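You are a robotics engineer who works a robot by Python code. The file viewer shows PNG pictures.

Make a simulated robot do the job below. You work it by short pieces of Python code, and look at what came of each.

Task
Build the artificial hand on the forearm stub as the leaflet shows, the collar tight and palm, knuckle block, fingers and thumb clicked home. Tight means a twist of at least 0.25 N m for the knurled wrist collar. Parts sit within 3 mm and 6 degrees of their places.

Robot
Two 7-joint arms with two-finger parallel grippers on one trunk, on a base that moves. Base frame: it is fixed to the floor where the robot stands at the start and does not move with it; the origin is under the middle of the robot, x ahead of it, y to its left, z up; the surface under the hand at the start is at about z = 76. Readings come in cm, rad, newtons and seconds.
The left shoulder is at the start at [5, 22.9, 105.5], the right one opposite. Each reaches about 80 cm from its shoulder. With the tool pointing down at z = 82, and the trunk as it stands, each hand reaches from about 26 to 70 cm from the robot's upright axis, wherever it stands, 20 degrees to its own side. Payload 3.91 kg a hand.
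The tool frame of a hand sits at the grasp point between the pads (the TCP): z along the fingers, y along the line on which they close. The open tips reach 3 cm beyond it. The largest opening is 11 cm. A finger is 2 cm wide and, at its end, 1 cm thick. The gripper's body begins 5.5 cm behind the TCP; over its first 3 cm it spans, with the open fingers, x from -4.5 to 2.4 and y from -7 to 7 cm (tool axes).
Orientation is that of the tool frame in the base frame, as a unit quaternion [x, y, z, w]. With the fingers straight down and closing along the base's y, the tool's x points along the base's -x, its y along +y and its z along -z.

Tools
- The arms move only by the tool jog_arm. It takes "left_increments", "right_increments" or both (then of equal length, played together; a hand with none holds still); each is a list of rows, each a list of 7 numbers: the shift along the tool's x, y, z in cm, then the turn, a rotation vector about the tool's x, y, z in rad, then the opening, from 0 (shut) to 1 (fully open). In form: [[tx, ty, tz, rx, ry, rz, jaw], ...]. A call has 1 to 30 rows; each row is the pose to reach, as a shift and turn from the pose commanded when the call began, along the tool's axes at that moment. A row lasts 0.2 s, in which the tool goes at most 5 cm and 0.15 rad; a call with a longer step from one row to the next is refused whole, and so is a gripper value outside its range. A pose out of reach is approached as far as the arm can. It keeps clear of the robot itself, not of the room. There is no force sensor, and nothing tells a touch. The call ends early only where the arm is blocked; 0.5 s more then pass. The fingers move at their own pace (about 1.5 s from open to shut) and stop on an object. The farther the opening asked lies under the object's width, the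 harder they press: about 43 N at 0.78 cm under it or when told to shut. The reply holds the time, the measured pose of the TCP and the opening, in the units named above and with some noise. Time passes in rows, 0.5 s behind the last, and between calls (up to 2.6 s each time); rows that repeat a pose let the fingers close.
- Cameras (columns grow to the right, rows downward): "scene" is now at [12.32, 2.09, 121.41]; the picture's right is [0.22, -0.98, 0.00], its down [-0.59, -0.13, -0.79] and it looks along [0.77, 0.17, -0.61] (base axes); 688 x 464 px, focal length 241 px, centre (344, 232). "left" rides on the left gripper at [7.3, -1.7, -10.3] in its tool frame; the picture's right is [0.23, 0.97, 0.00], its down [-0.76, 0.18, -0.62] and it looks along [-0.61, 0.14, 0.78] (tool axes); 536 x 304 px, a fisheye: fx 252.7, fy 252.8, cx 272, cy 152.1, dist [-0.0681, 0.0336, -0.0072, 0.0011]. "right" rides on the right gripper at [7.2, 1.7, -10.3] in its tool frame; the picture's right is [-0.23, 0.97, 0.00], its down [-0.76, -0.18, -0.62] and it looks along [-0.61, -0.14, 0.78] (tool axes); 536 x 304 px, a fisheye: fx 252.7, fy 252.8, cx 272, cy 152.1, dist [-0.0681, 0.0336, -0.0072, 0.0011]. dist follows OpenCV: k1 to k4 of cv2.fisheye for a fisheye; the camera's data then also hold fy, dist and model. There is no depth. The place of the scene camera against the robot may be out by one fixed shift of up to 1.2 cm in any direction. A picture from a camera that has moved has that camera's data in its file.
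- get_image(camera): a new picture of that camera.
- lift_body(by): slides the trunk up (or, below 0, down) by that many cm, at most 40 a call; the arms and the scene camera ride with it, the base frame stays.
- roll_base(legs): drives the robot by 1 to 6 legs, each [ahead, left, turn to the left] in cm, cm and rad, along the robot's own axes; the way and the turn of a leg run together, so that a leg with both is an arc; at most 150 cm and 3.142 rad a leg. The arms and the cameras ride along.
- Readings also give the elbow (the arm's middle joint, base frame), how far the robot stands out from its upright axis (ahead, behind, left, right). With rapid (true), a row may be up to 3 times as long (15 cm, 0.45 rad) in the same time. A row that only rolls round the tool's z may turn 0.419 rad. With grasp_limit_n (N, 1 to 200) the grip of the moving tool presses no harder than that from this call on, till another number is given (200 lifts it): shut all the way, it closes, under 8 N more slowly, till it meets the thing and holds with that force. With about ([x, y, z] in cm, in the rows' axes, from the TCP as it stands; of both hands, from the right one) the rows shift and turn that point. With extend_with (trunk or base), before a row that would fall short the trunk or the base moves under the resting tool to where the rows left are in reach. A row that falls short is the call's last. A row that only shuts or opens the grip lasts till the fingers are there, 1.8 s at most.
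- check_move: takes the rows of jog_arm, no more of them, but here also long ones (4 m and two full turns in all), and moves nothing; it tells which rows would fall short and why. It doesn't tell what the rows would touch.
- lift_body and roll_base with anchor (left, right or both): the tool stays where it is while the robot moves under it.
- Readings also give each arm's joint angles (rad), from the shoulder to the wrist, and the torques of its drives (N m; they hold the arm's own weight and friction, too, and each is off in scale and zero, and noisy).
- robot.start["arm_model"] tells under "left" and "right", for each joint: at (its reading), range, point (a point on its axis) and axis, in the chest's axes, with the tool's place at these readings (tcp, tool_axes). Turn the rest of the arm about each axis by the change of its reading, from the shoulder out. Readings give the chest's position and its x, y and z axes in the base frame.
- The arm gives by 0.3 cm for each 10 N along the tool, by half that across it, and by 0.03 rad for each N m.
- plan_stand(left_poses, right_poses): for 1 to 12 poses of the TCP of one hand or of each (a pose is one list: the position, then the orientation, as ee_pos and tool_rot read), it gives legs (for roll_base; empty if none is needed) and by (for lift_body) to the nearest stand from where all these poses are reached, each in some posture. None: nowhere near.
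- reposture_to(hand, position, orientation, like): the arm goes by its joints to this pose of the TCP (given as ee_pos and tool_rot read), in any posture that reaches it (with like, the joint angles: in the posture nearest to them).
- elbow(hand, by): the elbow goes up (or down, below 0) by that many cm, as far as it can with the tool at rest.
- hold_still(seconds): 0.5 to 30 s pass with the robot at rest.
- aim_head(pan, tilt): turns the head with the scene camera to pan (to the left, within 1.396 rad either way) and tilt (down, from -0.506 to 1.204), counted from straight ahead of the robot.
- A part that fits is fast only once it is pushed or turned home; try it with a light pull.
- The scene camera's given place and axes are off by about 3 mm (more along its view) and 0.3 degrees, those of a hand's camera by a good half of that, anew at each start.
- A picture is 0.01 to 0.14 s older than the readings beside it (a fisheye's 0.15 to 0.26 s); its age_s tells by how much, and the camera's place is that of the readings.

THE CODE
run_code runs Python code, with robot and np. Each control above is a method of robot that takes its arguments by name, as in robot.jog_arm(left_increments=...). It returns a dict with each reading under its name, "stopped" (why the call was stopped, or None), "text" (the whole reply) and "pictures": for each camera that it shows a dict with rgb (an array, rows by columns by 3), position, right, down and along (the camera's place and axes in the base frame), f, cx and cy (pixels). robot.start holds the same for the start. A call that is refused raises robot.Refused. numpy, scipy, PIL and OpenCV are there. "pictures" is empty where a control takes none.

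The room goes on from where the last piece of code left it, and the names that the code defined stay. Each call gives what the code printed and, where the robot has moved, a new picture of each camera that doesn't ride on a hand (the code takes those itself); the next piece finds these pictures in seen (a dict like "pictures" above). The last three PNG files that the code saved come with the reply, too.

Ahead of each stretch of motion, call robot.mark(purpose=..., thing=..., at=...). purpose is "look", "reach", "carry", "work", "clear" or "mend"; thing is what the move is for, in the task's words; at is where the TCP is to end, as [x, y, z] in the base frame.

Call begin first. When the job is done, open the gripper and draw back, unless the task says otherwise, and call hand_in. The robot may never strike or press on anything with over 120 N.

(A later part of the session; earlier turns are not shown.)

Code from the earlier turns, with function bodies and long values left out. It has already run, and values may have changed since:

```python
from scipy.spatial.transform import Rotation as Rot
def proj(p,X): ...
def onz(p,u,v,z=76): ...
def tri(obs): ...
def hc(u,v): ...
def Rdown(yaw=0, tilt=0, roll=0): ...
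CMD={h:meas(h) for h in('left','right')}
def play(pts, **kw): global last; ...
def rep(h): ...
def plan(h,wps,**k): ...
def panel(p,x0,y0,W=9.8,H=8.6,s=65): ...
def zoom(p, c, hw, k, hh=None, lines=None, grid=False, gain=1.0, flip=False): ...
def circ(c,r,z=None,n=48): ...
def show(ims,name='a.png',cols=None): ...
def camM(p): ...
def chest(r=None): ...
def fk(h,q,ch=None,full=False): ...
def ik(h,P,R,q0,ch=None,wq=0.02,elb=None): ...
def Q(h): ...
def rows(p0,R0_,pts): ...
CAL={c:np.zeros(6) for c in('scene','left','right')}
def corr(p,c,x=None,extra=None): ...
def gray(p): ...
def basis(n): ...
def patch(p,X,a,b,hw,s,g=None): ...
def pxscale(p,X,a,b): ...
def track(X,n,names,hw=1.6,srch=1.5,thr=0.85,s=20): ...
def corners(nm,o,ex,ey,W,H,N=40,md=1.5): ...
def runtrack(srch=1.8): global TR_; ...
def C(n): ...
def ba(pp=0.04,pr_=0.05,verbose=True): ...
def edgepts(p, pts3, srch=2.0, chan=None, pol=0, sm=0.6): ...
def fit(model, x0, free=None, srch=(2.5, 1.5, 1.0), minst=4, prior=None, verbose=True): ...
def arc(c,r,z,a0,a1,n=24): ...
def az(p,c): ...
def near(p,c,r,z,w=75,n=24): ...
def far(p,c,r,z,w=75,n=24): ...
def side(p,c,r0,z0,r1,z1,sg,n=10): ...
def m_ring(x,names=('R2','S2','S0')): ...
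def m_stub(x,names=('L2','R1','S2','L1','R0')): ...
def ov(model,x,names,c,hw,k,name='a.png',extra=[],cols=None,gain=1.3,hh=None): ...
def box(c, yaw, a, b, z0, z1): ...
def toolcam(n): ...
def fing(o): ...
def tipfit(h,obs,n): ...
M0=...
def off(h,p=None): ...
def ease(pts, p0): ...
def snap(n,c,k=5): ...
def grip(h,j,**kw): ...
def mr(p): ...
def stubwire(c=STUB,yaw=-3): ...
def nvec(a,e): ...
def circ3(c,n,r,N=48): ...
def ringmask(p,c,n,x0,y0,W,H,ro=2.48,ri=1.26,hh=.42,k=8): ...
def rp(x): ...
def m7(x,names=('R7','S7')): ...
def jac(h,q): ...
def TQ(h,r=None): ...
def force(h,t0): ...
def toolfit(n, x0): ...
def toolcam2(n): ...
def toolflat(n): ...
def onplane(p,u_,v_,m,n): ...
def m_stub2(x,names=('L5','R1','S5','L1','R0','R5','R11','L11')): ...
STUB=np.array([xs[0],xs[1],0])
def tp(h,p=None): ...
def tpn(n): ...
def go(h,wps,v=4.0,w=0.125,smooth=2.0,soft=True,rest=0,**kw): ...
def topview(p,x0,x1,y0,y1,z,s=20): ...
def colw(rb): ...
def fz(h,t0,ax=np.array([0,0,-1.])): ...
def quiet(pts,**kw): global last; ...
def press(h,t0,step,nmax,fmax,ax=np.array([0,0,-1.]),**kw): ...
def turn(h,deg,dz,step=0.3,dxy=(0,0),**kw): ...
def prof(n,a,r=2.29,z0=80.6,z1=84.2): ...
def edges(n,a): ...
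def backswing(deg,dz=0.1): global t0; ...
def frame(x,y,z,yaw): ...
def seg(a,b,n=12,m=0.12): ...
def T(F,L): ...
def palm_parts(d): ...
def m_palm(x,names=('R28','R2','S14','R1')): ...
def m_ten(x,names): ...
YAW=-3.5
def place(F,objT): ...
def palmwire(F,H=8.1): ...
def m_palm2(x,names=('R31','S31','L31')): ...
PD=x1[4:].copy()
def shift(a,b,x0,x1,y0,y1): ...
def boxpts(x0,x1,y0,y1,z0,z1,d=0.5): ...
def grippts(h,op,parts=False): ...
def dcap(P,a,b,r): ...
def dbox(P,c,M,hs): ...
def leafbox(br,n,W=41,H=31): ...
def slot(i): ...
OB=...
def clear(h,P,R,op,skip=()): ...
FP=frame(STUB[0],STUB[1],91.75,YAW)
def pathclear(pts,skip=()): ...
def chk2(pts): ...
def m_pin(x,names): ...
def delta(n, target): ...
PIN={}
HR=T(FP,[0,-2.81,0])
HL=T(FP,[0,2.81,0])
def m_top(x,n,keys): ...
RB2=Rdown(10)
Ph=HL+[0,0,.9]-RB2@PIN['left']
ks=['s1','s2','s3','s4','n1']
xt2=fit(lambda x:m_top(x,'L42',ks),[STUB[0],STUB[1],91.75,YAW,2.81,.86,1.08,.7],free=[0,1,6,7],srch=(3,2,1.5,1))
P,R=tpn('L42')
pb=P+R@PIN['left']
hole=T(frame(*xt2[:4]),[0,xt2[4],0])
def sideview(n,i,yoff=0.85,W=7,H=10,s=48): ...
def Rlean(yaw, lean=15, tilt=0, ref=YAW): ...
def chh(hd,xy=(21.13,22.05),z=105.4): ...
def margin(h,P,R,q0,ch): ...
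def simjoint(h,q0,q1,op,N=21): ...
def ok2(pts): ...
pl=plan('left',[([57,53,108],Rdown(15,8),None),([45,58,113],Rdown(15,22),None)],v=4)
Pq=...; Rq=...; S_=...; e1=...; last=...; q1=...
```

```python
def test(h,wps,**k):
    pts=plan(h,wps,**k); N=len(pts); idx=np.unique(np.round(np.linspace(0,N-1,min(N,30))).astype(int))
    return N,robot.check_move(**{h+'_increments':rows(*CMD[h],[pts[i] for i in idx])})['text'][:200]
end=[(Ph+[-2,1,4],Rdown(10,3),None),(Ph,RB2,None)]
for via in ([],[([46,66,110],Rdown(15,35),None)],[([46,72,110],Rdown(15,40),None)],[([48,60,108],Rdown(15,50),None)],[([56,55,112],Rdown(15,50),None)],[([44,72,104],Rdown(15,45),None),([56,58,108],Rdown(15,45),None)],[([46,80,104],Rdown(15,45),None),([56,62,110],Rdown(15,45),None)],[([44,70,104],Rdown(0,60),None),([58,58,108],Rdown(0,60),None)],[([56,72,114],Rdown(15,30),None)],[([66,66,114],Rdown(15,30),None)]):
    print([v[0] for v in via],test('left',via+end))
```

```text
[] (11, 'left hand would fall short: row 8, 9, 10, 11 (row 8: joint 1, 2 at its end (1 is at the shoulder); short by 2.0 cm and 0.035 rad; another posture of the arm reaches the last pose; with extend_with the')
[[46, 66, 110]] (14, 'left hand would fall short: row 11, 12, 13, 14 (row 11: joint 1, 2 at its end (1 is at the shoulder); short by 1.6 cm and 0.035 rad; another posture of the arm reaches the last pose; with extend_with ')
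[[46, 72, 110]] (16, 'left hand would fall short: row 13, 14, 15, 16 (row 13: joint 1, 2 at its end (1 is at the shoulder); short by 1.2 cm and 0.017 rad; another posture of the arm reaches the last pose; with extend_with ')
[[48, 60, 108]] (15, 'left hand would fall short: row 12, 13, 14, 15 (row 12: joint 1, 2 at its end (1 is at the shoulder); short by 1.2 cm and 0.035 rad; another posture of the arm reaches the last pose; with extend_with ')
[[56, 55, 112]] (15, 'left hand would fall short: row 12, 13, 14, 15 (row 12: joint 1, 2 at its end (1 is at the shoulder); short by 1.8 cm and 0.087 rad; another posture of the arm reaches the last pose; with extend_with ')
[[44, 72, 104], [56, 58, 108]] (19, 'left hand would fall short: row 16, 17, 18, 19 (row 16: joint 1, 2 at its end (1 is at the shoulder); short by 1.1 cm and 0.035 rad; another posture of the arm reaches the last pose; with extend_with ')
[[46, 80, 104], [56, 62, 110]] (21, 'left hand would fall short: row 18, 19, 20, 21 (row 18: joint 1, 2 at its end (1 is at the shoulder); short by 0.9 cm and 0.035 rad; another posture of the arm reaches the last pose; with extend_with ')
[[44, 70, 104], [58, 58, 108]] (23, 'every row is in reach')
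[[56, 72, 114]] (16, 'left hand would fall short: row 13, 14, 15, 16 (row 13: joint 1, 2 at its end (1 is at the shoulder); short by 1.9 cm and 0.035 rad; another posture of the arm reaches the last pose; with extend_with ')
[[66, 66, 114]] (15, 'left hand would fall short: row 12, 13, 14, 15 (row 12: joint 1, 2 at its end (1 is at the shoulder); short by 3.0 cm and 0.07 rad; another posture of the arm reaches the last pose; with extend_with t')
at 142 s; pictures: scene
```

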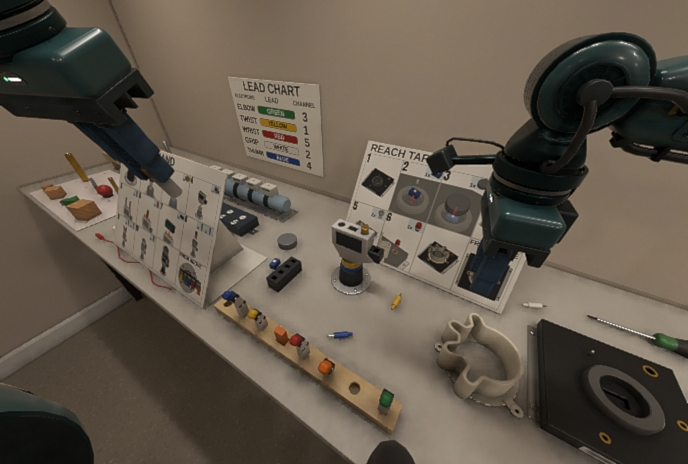

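```python
res=[]
for a,ta in (([45,62,106],45),([45,62,106],60),([45,66,104],45),([45,66,104],55),([44,70,102],35),([44,70,102],50),([47,60,102],55),([44,66,100],35)):
    for b in (None,([58,56,107],1.0),([60,54,106],.6)):
        via=[(a,Rdown(5,ta),None)]+([] if b is None else [(b[0],Rdown(5,ta*b[1]),None)])
        N,t=test('left',via+end)
        if 'every' in t:
            c=min(clear('left',p,R,1.5) for p,R,j in plan('left',via+end)); res.append((N,a,ta,b,c))
for r in sorted(res,key=lambda r:r[0]): print(r)
```

```text
(16, [45, 66, 104], 55, None, (np.float64(4.19), 'palm'))
(16, [44, 70, 102], 50, None, (np.float64(4.19), 'palm'))
(18, [45, 66, 104], 55, ([60, 54, 106], 0.6), (np.float64(4.19), 'palm'))
(18, [44, 70, 102], 50, ([60, 54, 106], 0.6), (np.float64(4.19), 'palm'))
(20, [45, 66, 104], 55, ([58, 56, 107], 1.0), (np.float64(4.19), 'palm'))
(20, [44, 70, 102], 50, ([58, 56, 107], 1.0), (np.float64(4.19), 'palm'))
at 142 s; pictures: scene
```

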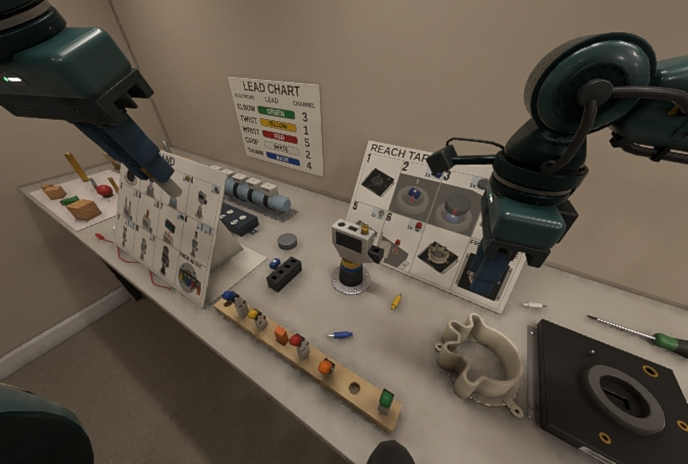

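```python
robot.mark(purpose='carry',thing='second pin',at=[70.06,46.75,95])
pl=ease(plan('left',[([44.5,67,103.5],Rdown(5,56),None)]+end),None); pl+=[pl[-1]]
pathclear({'left':pl}); ok2({'left':pl}); play({'left':pl},grasp_limit_n=22)
snap('L43','left'); snap('S43','scene')
ks=['s1','s2','s3','s4','n1']
xt2=fit(lambda x:m_top(x,'L43',ks),[STUB[0],STUB[1],91.75,YAW,2.81,.86,1.08,.7],free=[0,1,6,7],srch=(3,2,1.5,1))
P,R=tpn('L43'); pb=P+R@PIN['left']; hole=T(frame(*xt2[:4]),[0,xt2[4],0]); print('pin',pb,'hole',hole,'need',hole-pb)
show([zoom(C('L43'),(245,85),65,7,50,lines=[m[1] for m in m_top(xt2,'L43',ks)]+[(circ(pb,.76),(255,0,0)),(circ(HR,.72,92.95),(0,255,255))],grid=True),zoom(C('S43'),proj(C('S43'),FP[0]),24,14,25,lines=[(circ(pb,.76),(255,0,0)),circ(hole,.85)],gain=1.3)])
```

```text
left min (np.float64(4.19), 'palm', 17) 
right min (np.float64(16.92), 'green', 0) 
hand to hand 9.7 14
19 rows every row is in reach
left t 147.6 at [70.07 46.79 98.82] err [ 0.07  0.02 -0.12] rot err(deg,base) [ 0.24 -0.09 -0.13] open 1.48 q [1.751, 0.386, -1.459, 1.265, 1.676, -1.792, 0.808] elbow [45.15, 62.48, 110.86]
fit [70.106, 43.853, 91.75, -3.5, 2.81, 0.86, 1.11, 0.721] n 39 med 0.2
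pin [70.23 46.75 92.5 ] hole [70.28 46.66 91.75] need [ 0.04 -0.09 -0.75]
at 148 s; pictures: scene, a.png
```

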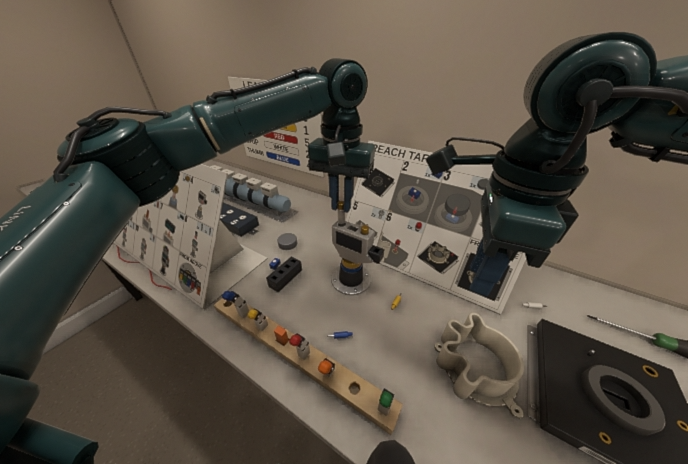

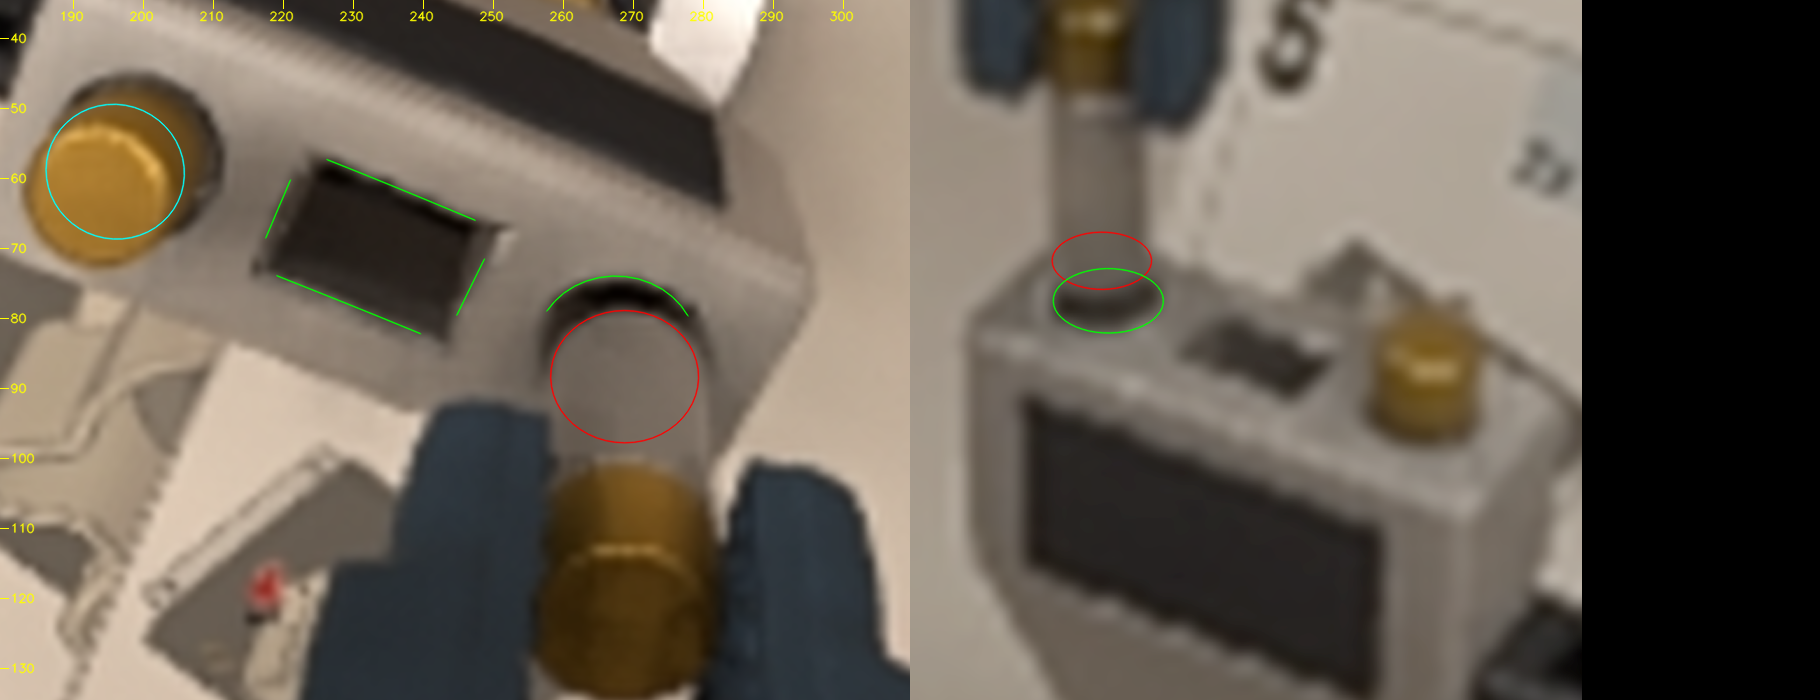

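```python
P0=CMD['left'][0]+[0.04,-0.08,-0.3]; ztip=P[2]-3-0.3
go('left',[(P0,None,None)],v=.4,smooth=0,soft=False); t0=TQ('left')
f=press('left',t0,0.5,2,5)
if f<5:
    go('left',[(P0-[0,0,ztip-91.75-0.25],None,None)],v=1,smooth=.8,soft=False); print(fz('left',t0),tp('left')[0])
snap('L44','left'); snap('S44','scene')
show([zoom(C('L44'),(245,95),65,7,50,grid=True),zoom(C('S44'),proj(C('S44'),FP[0]),24,14,25,gain=1.3)])
```

```text
left t 148.2 at [70.06 46.73 98.24] err [ 0.02  0.04 -0.4 ] rot err(deg,base) [-0.05  0.57 -0.13] open 1.48 q [1.745, 0.379, -1.459, 1.255, 1.679, -1.792, 0.805] elbow [45.71, 62.36, 110.76]
cmd [70.04 46.69 98.14] meas [70.23 46.54 97.95] cam [70.22 46.63 98.1 ] lag -0.19 F 0.4 [-0.5   1.29 -0.35 -0.25 -0.06 -0.05] open 1.48
cmd [70.04 46.69 97.64] meas [70.17 46.69 97.52] cam [70.21 46.75 97.52] lag -0.12 F 0.5 [-4.12 -1.05 -0.53 -0.29 -0.33 -0.  ] open 1.48
left t 150.6 at [70.12 46.67 95.07] err [ 0.08 -0.02 -0.08] rot err(deg,base) [ 0.21  0.25 -0.13] open 1.48 q [1.703, 0.4, -1.503, 1.302, 1.656, -1.724, 0.82] elbow [45.49, 62.84, 109.32]
(np.float64(0.5162860697999089), array([-3.39, -2.05, -0.52, -0.32, -0.12, -0.02])) [70.11 46.66 95.06]
at 151 s; pictures: scene, a.png
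```

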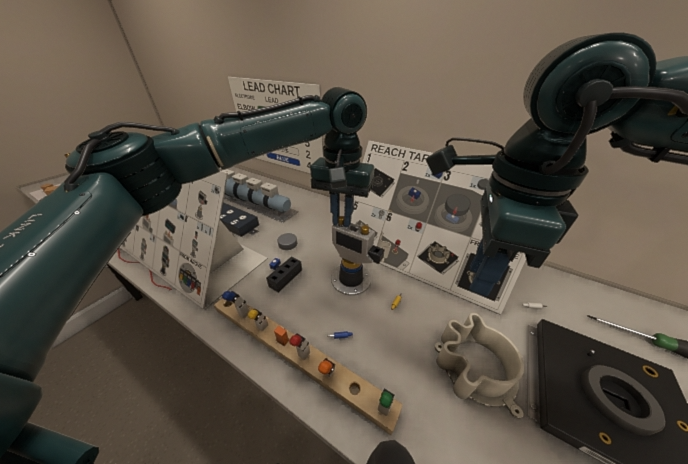

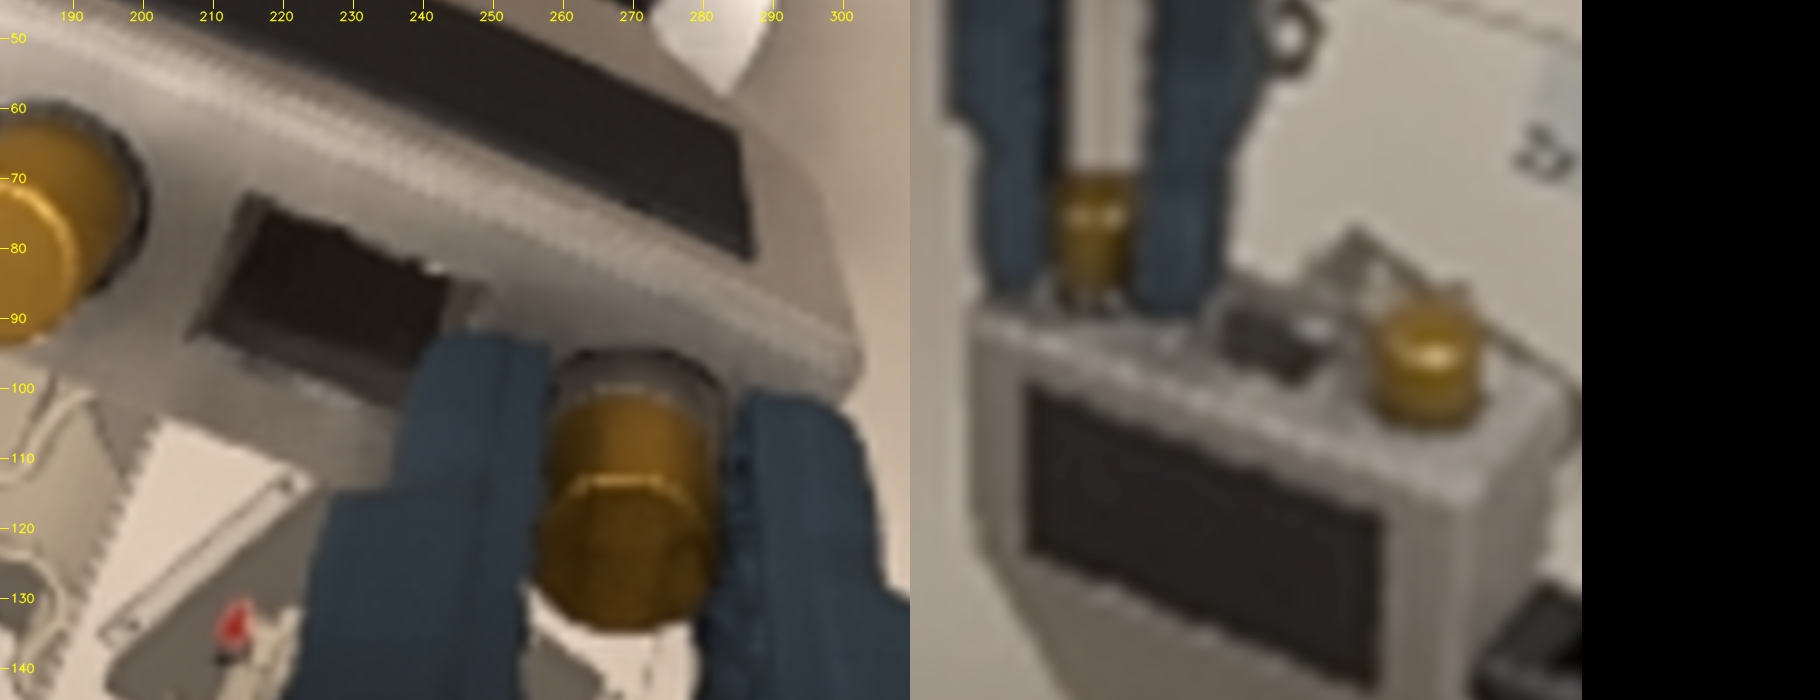

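```python
robot.mark(purpose='clear',thing='second pin',at=[70,46.7,99])
P,R=CMD['left']; quiet({'left':[(P,R,0.24)]})
RKy=Rdown(86.5)
robot.mark(purpose='reach',thing='orange key',at=[48.6,47.9,82.8])
pl=ease(plan('left',[(P+[0,0,4],None,.25),([58,48,99],Rdown(50),.25),([49.3,47.9,94],RKy,None),([48.62,47.86,87],RKy,None)],v=3.5),None); pl+=[pl[-1]]
pathclear({'left':pl[3:]}); ok2({'left':pl}); play({'left':pl})
snap('L45','left'); snap('S45','scene'); print(off('left'))
def m_key(x,names):
    F=frame(*x[:4]); a,b=x[4:6]; K=[[a,b,0],[a,-b,0],[-a,-b,0],[-a,b,0]]
    return [(C(n),T(F,seg(K[i],K[(i+1)%4],8,.2))) for n in names for i in range(4)]
xk=fit(lambda x:m_key(x,('L45',)),[48.62,47.86,81.35,-3.5,.6,.95],free=[0,1,3,4,5],srch=(4,3,2,1))
show([zoom(C('L45'),(268,85),40,8,lines=[m[1] for m in m_key(xk,('L45',))],grid=True),zoom(C('S45'),proj(C('S45'),FP[0]),24,13,25,gain=1.3,lines=[circ(HR,.72,92.95),circ(HL,.72,92.95)])])
```

```text
left min (np.float64(2.71), 'key', 14) 
right min (np.float64(16.92), 'green', 0) 
hand to hand 7.7 3
19 rows every row is in reach
left t 155.1 at [48.63 48.09 87.1 ] err [0.01 0.23 0.1 ] rot err(deg,base) [ 0.17  0.16 -0.31] open 2.72 q [1.621, 0.935, -1.604, 2.292, 1.6, -1.56, 2.595] elbow [32.97, 73.64, 106.25]
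(array([0.06, 0.23, 0.18]), array([ 0.11,  0.07, -0.35]))
fit [48.762, 48.055, 81.35, -3.188, 0.679, 0.985] n 32 med 0.18
at 155 s; pictures: scene, a.png
```

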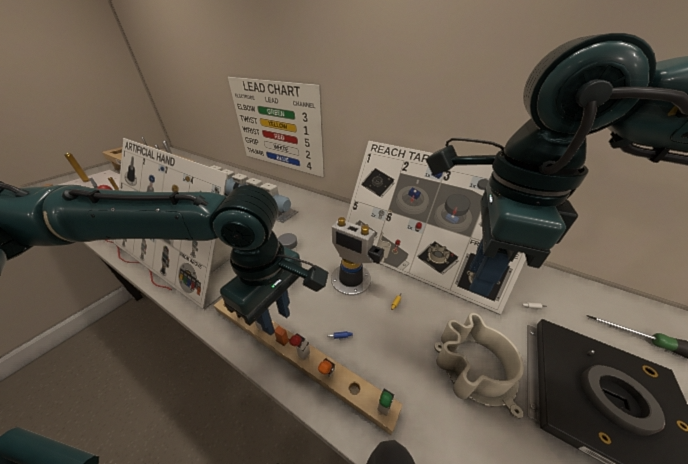

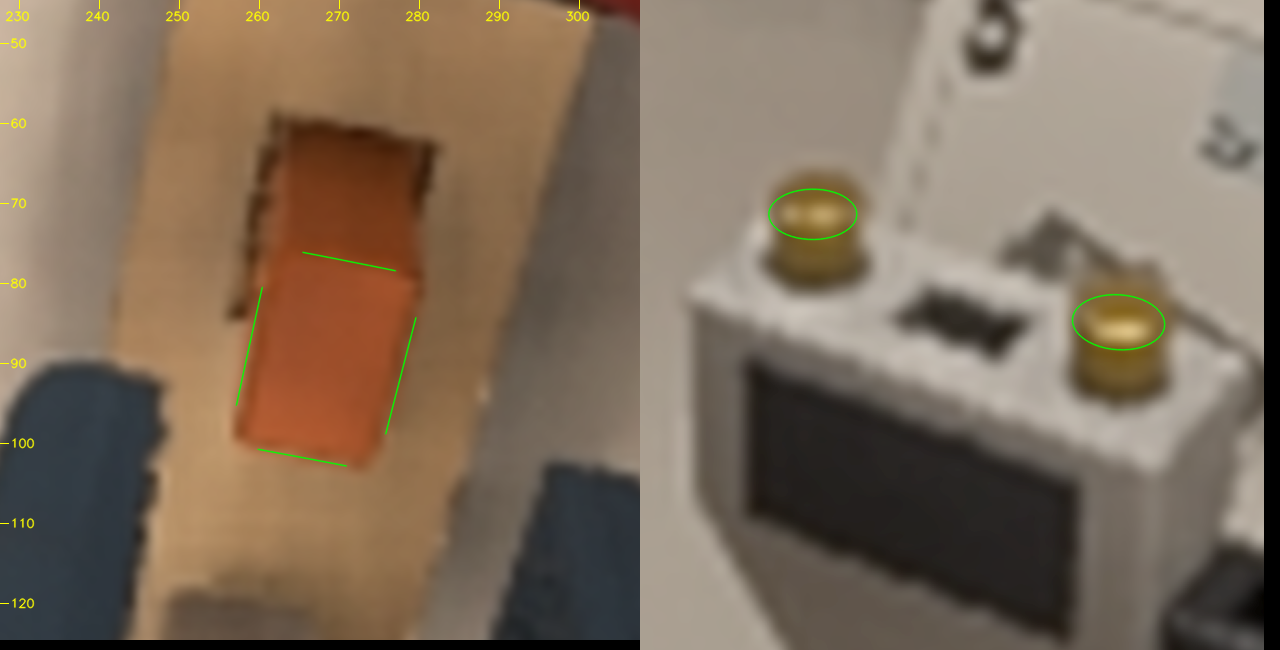

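```python
Pk=delta('L45',[xk[0],xk[1],82.75]); RKy=Rot.from_euler('z',0.5,degrees=True).as_matrix()@RKy
CAL['left'][:3]+=M0['left'].T@np.array([0.2,0.125,0])
go('left',[(Pk,RKy,.22)],v=2,smooth=1.2,soft=False)
grip('left',0.0,grasp_limit_n=15)
snap('L46','left'); print(tpn('L46')[0])
robot.mark(purpose='carry',thing='orange key',at=[69.9,43.9,95])
go('left',[(Pk+[0,0,4],None,None)],v=1.5,smooth=1.2)
snap('L47','left')
zt=81.35-tpn('L46')[0][2]; p=toolflat('L47')
def keyhand(x):
    F=frame(x[0],x[1],zt,x[2]); a,b=x[3],x[4]
    return [(p,T(F,seg([a,b,0],[a,-b,0],8,.25))),(p,T(F,seg([-a,b,0],[-a,-b,0],8,.25))),(p,T(F,seg([-a,b,x[5]],[-a,-b,x[5]],8,.25))),(p,T(F,seg([-a,b,x[5]*.95],[-a,b,x[5]*.7],8))),(p,T(F,seg([-a,-b,x[5]*.95],[-a,-b,x[5]*.7],8)))]
xkh=fit(keyhand,[0,0,0,.98,.62,-4.95],free=[0,1,3,4,5],srch=(4,3,2,1))
show([zoom(C('L46'),(270,105),48,7,grid=True),zoom(p,(270,105),48,7,lines=[m[1] for m in keyhand(xkh)],grid=True)])
```

```text
left t 156.3 at [48.77 47.89 82.44] err [ 0.07  0.07 -0.13] rot err(deg,base) [ 0.17  0.16 -0.4 ] open 2.41 q [1.527, 0.92, -1.689, 2.274, 1.452, -1.475, 2.609] elbow [33.43, 73.67, 104.65]
left t 157.5 at [48.77 47.89 82.43] err [ 0.07  0.07 -0.14] rot err(deg,base) [ 0.17  0.16 -0.4 ] open 1.25 q [1.525, 0.922, -1.689, 2.274, 1.452, -1.475, 2.609] elbow [33.43, 73.67, 104.65]
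[48.61 47.69 82.57]
left t 158.8 at [48.88 47.84 86.61] err [0.18 0.02 0.04] rot err(deg,base) [ 0.09  0.24 -0.4 ] open 1.2 q [1.602, 0.929, -1.613, 2.286, 1.574, -1.55, 2.606] elbow [33.34, 73.59, 106.55]
fit [0.256, -1.542, 0.0, 1.095, 2.147, -4.86] n 11 med 0.1
at 159 s; pictures: scene, a.png
```

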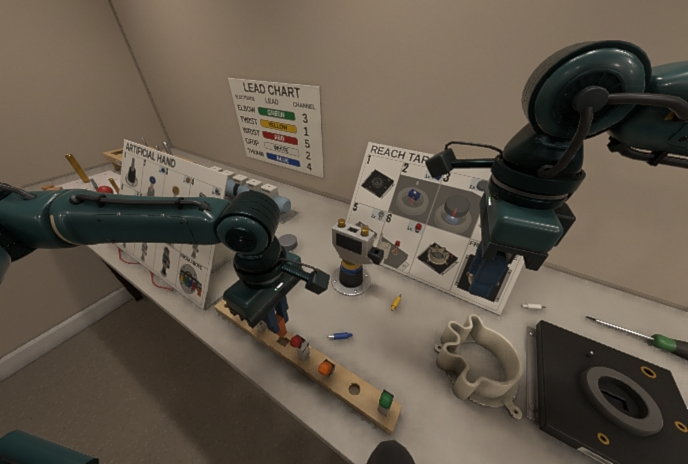

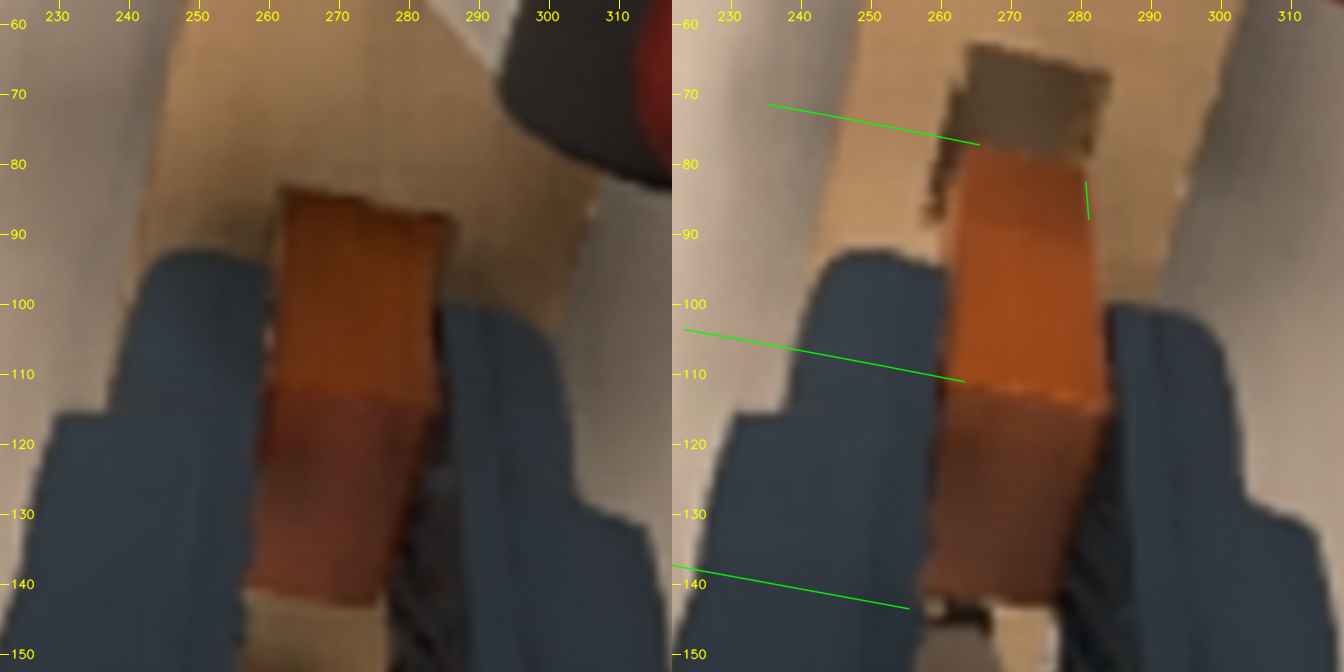

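```python
tp4=[onz(p,*q,zt) for q in((260.3,110.8),(284.3,114.3),(257,141),(277.5,143.5))]; print(zt,tp4)
for L_ in(4.8,5.0,5.2): print(L_,[onz(p,*q,zt-L_) for q in((263.3,77.3),(281,80.3))])
```

```text
-1.2188051513458191 [array([-0.82, -0.63, -1.22]), array([-0.9 ,  0.66, -1.22]), array([ 1.16, -0.41, -1.22]), array([ 1.07,  0.77, -1.22])]
4.8 [array([-0.82, -0.62, -6.02]), array([-0.88,  0.63, -6.02])]
5.0 [array([-0.74, -0.61, -6.22]), array([-0.8 ,  0.66, -6.22])]
5.2 [array([-0.66, -0.59, -6.42]), array([-0.72,  0.69, -6.42])]
at 159 s; pictures: none, as the robot has not moved
```

```python
keyT=np.array([-0.14,0.02,6.15]); RKy=Rdown(86.0)
OB.pop('key',None)
for k,H in(('pA',HR),('pB',HL)): OB[k]=(lambda H:lambda P:dcap(P,H,H+[0,0,.7],.8))(H)
Ph=FP[0]+[0,0,1.0]-RKy@keyT
pl=ease(plan('left',[([49.5,47.8,95],None,None),([62,45.5,102],RKy,None),(Ph+[-.7,0,2.5],None,None),(Ph,None,None)],v=3.5),None); pl+=[pl[-1]]
pathclear({'left':pl}); ok2({'left':pl}); play({'left':pl})
snap('L48','left'); snap('S48','scene')
def m_top2(x,n,keys):
    p=C(n); F=frame(*x[:4]); out=m_top(x,n,[k for k in keys if k[0]!='t'])
    for k in keys:
        if k[0]=='t': out.append((p,circ(T(F,[0,x[4] if k=='t1' else -x[4],x[8]]),.72,n=20)))
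    return out
ks=['n2','s4']
p=C('L48'); F=FP; pp=palm_parts(PD)
P,R=tpn('L48'); kb=P+R@keyT; print(kb-FP[0])
Wk=(T(frame(*kb,YAW),[[.63,.98,0],[.63,-.98,0],[-.63,-.98,0],[-.63,.98,0],[.63,.98,0]]),(255,0,0))
Ws=[T(F,[[.68,1.06,0],[.68,-1.06,0],[-.68,-1.06,0],[-.68,1.06,0],[.68,1.06,0]]),circ(HR,.86),circ(HR,.72,93.15),T(F,[[1.7,4.4,0],[1.7,-4.4,0],[-1.7,-4.4,0],[-1.7,4.4,0]])]
show([zoom(p,(272,65),42,9,50,lines=Ws+[Wk],grid=True),zoom(C('S48'),proj(C('S48'),FP[0]),24,16,28,gain=1.3,lines=Ws[:1]+[Wk])])
```

```text
left min (np.float64(3.08), 'pA', 12) 
right min (np.float64(16.92), 'green', 0) 
hand to hand 3.6 8
14 rows every row is in reach
left t 161.7 at [70.09 43.79 98.62] err [ 0.19 -0.01 -0.28] rot err(deg,base) [ 0.17  0.16 -0.3 ] open 1.2 q [1.792, 0.326, -1.525, 1.26, 1.737, -1.751, 2.183] elbow [46.05, 61.07, 111.9]
[ 0.04 -0.23  0.84]
at 162 s; pictures: scene, a.png
```

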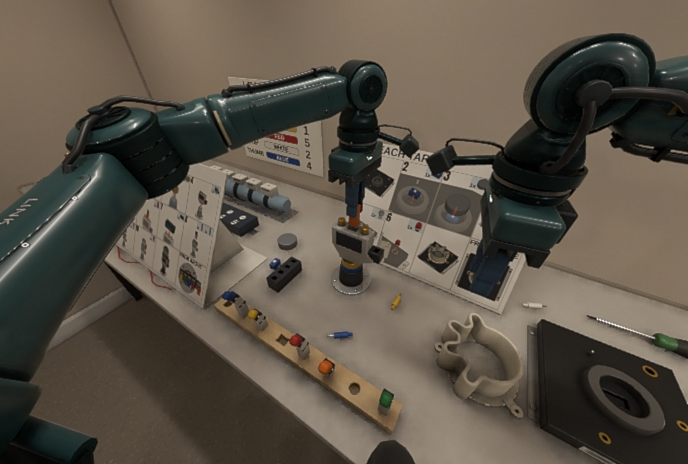

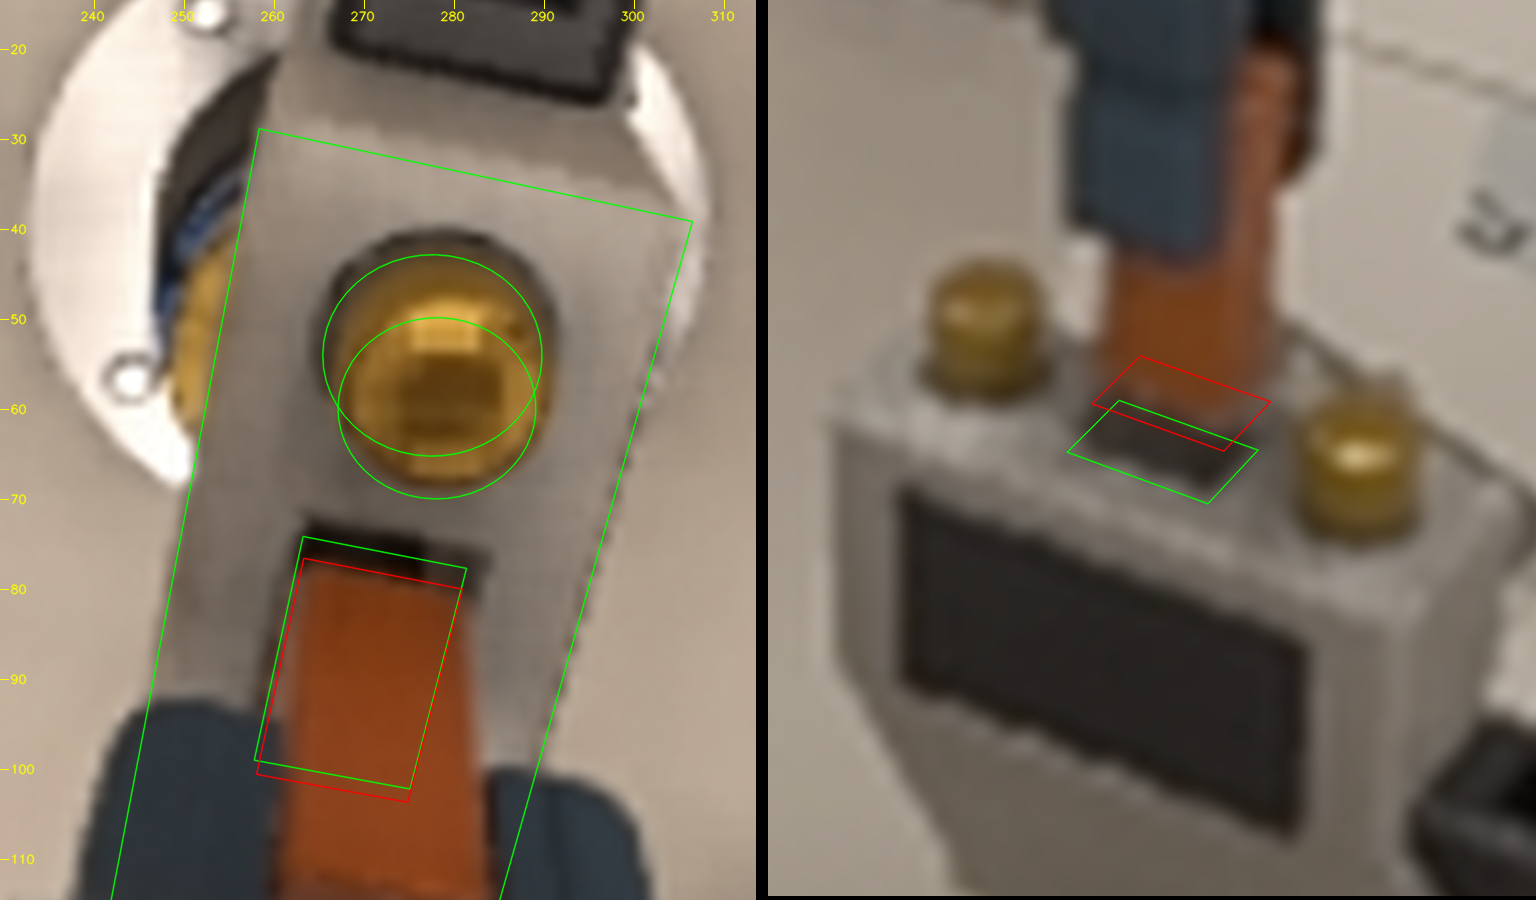

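```python
P0=CMD['left'][0]+[-0.10,0.10,-0.4]; ztip=P[2]-3-0.4
go('left',[(P0,None,None)],v=.4,smooth=0,soft=False); t0=TQ('left')
f=press('left',t0,0.55,2,5)
if f<5:
    go('left',[(P0-[0,0,ztip-91.75-0.25],None,None)],v=1,smooth=.8,soft=False); print(fz('left',t0),tp('left')[0])
snap('L49','left'); snap('S49','scene')
show([zoom(C('L49'),(272,95),45,7,55,grid=True),zoom(C('S49'),proj(C('S49'),FP[0]),24,14,27,gain=1.3)])
```

```text
left t 162.4 at [69.92 43.92 98.39] err [ 0.12  0.02 -0.11] rot err(deg,base) [ 0.25  0.07 -0.3 ] open 1.2 q [1.785, 0.337, -1.525, 1.278, 1.733, -1.745, 2.189] elbow [46.01, 60.99, 111.83]
cmd [69.8  43.9  97.95] meas [69.86 43.98 97.84] cam [69.61 43.65 97.87] lag -0.11 F 0.2 [-0.67  0.01 -0.23 -0.02 -0.15  0.02] open 1.2
cmd [69.8 43.9 97.4] meas [69.83 43.79 97.28] cam [69.93 43.73 97.37] lag -0.12 F 1.2 [-3.7  -0.5  -1.18  0.01 -0.18  0.02] open 1.2
left t 164.9 at [69.99 43.9  95.15] err [ 0.19 -0.   -0.01] rot err(deg,base) [-0.08  0.08 -0.13] open 1.2 q [1.73, 0.354, -1.539, 1.316, 1.695, -1.693, 2.208] elbow [46.22, 61.65, 109.95]
(np.float64(1.7206443674351606), array([-3.12, -1.27, -1.72,  0.02, -0.1 , -0.04])) [69.88 43.77 95.22]
at 165 s; pictures: scene, a.png
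```

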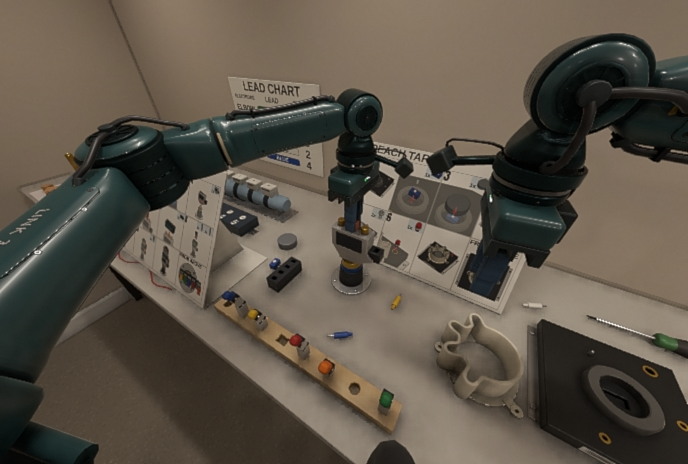

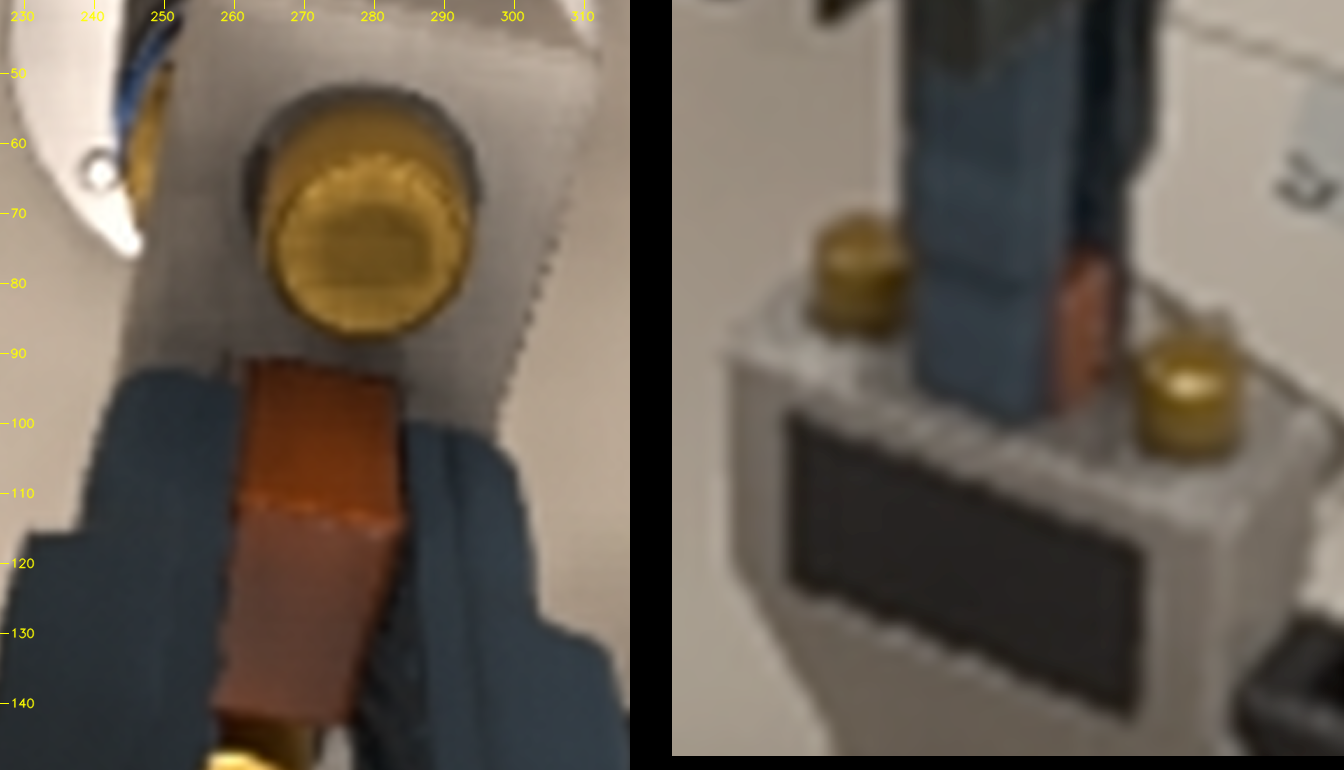

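```python
def blk_parts(d):
    hl,hw,pit,hs,H=d; out={}
    K=[[hl,hw,0],[hl,-hw,0],[-hl,-hw,0],[-hl,hw,0]]
    for i in range(4): out['e%d'%i]=seg(K[i],K[(i+1)%4],10)
    for j in range(4):
        c=np.array([(j-1.5)*pit,0,0]); K=[c+[hs,hs,0],c+[hs,-hs,0],c+[-hs,-hs,0],c+[-hs,hs,0]]
        for i in range(4): out['h%d%d'%(j,i)]=seg(K[i],K[(i+1)%4],4,.25)
    return out
HO=['h%d%d'%(j,i) for j in range(4) for i in range(4)]
def m_blk(x,names,keys=HO):
    F=frame(*x[:4]); pp=blk_parts(x[4:]); return [(C(n),T(F,pp[k])) for n in names for k in keys]
hs_=[tri([(C('L36'),*hc(*a)),(C('L5'),*hc(*b)),(C('R5'),*hc(*c))]) for a,b,c in(((360,215),(921,49),(895,384)),((319,240),(912,91),(854,385)),((284,264),(903,127),(814,385)),((251,285),(895,160),(771,386)))]
for h_ in hs_: print(h_)
Hc=np.array([h_[0] for h_ in hs_]); c=Hc.mean(0); d=Hc[3]-Hc[0]
xb=fit(lambda x:m_blk(x,('L36','R5','L5','R1')),[*c,np.degrees(np.arctan2(d[1],d[0])),4.5,1.6,np.linalg.norm(d)/3,.55,3.3],free=[0,1,2,3,6,7],srch=(2,1.5,1))
ov(lambda x,n:m_blk(x,n,HO+['e0','e1','e2','e3']),xb,('L36','R5','L5','L31','R1','S28'),c-[0,0,1],6,520,cols=3,gain=1.8)
```

```text
(array([59.01, 58.76, 79.26]), [[0.8, 0.9], [-1.6, -0.3], [-0.1, 0.4]])
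(array([61.29, 58.62, 79.19]), [[0.5, 1.2], [-1.3, -0.4], [0.0, 0.1]])
(array([63.47, 58.46, 79.16]), [[0.4, 0.5], [-0.9, -0.3], [-0.1, 0.3]])
(array([65.69, 58.26, 79.17]), [[0.7, 0.5], [-1.0, 0.0], [-0.0, 0.2]])
fit [62.398, 58.53, 79.23, -4.791, 4.5, 1.6, 2.226, 0.518, 3.3] n 188 med 0.4
at 165 s; pictures: a.png
```

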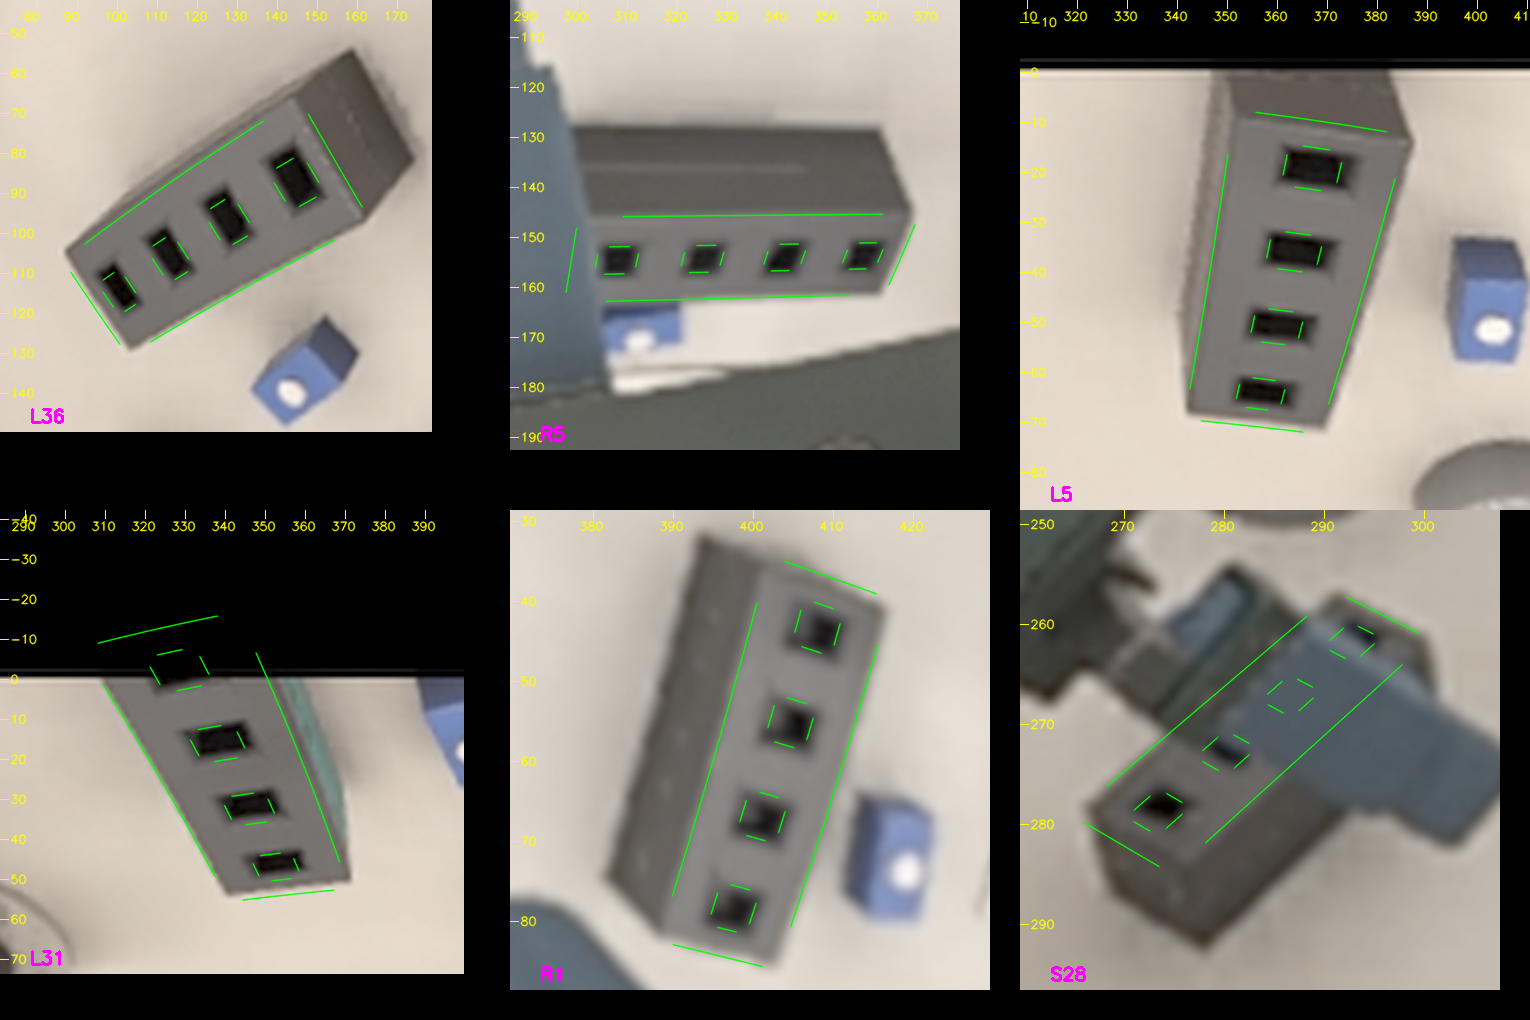

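```python
robot.mark(purpose='clear',thing='orange key',at=[69.9,43.9,99])
P,R=CMD['left']; quiet({'left':[(P,R,0.22)]})
OB['block']=lambda P:dbox(P,np.array([62.4,58.55,77.6]),np.eye(3),np.array([4.5,1.9,1.6])); OB['blue cube']=lambda P:dbox(P,np.array([64.1,64.2,76.8]),np.eye(3),np.array([1.4,1,.9]))
RBk=Rdown(-4.8)
robot.mark(purpose='reach',thing='knuckle block',at=[62.4,58.55,79.8])
pl=ease(plan('left',[(P+[0,0,4],None,.25),([64.5,53,98],Rdown(35),.4),([62.4,57.5,91],RBk,.45),([62.4,58.5,84.5],RBk,None)],v=3.5),None); pl+=[pl[-1]]
pathclear({'left':pl[3:]}); ok2({'left':pl})
def armclear(h,pts,q0):
    q=q0; out=[]
    for P,R,j in pts[::2]:
        q,e=ik(h,P,R,q); J=fk(h,q,full=True)[2]; arm=np.array([J[3]+(J[5]-J[3])*s for s in np.linspace(0,1,12)]); out.append(round(min(f(arm).min() for f in OB.values()),1))
    print('forearm axis clearance',out)
armclear('left',pl,Q('left'))
play({'left':pl})
snap('L50','left'); snap('S50','scene'); print(off('left'))
xb2=fit(lambda x:m_blk(x,('L50',),HO+['e0','e1','e3']),xb,free=[0,1,3,4,5,6,7],srch=(3,2,1.5,1))
show([zoom(C('L50'),(268,85),70,5,75,lines=[m[1] for m in m_blk(xb2,('L50',),HO+['e0','e1','e3'])],grid=True,gain=1.6),zoom(C('S50'),proj(C('S50'),FP[0]),24,14,25,gain=1.3,lines=[T(FP,[[.63,.98,1.4],[.63,-.98,1.4],[-.63,-.98,1.4],[-.63,.98,1.4],[.63,.98,1.4]])])])
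```

```text
left min (np.float64(2.34), 'block', 16) 
right min (np.float64(16.92), 'green', 0) 
hand to hand 5.5 0
21 rows every row is in reach
forearm axis clearance [np.float64(16.9), np.float64(18.1), np.float64(17.4), np.float64(16.7), np.float64(16.1), np.float64(14.9), np.float64(13.2), np.float64(11.5), np.float64(8.8), np.float64(8.0), np.float64(8.0)]
left t 170.0 at [62.32 58.5  84.36] err [-0.08  0.   -0.14] rot err(deg,base) [ 0.12  0.22 -0.13] open 4.92 q [1.532, 0.838, -1.571, 1.646, 1.543, -1.55, 0.459] elbow [35.85, 72.31, 104.24]
(array([-0.1 ,  0.06, -0.09]), array([ 0.02,  0.16, -0.02]))
fit [62.498, 58.565, 79.23, -4.662, 4.49, 1.715, 2.264, 0.519, 3.3] n 64 med 0.23
at 170 s; pictures: scene, a.png
```

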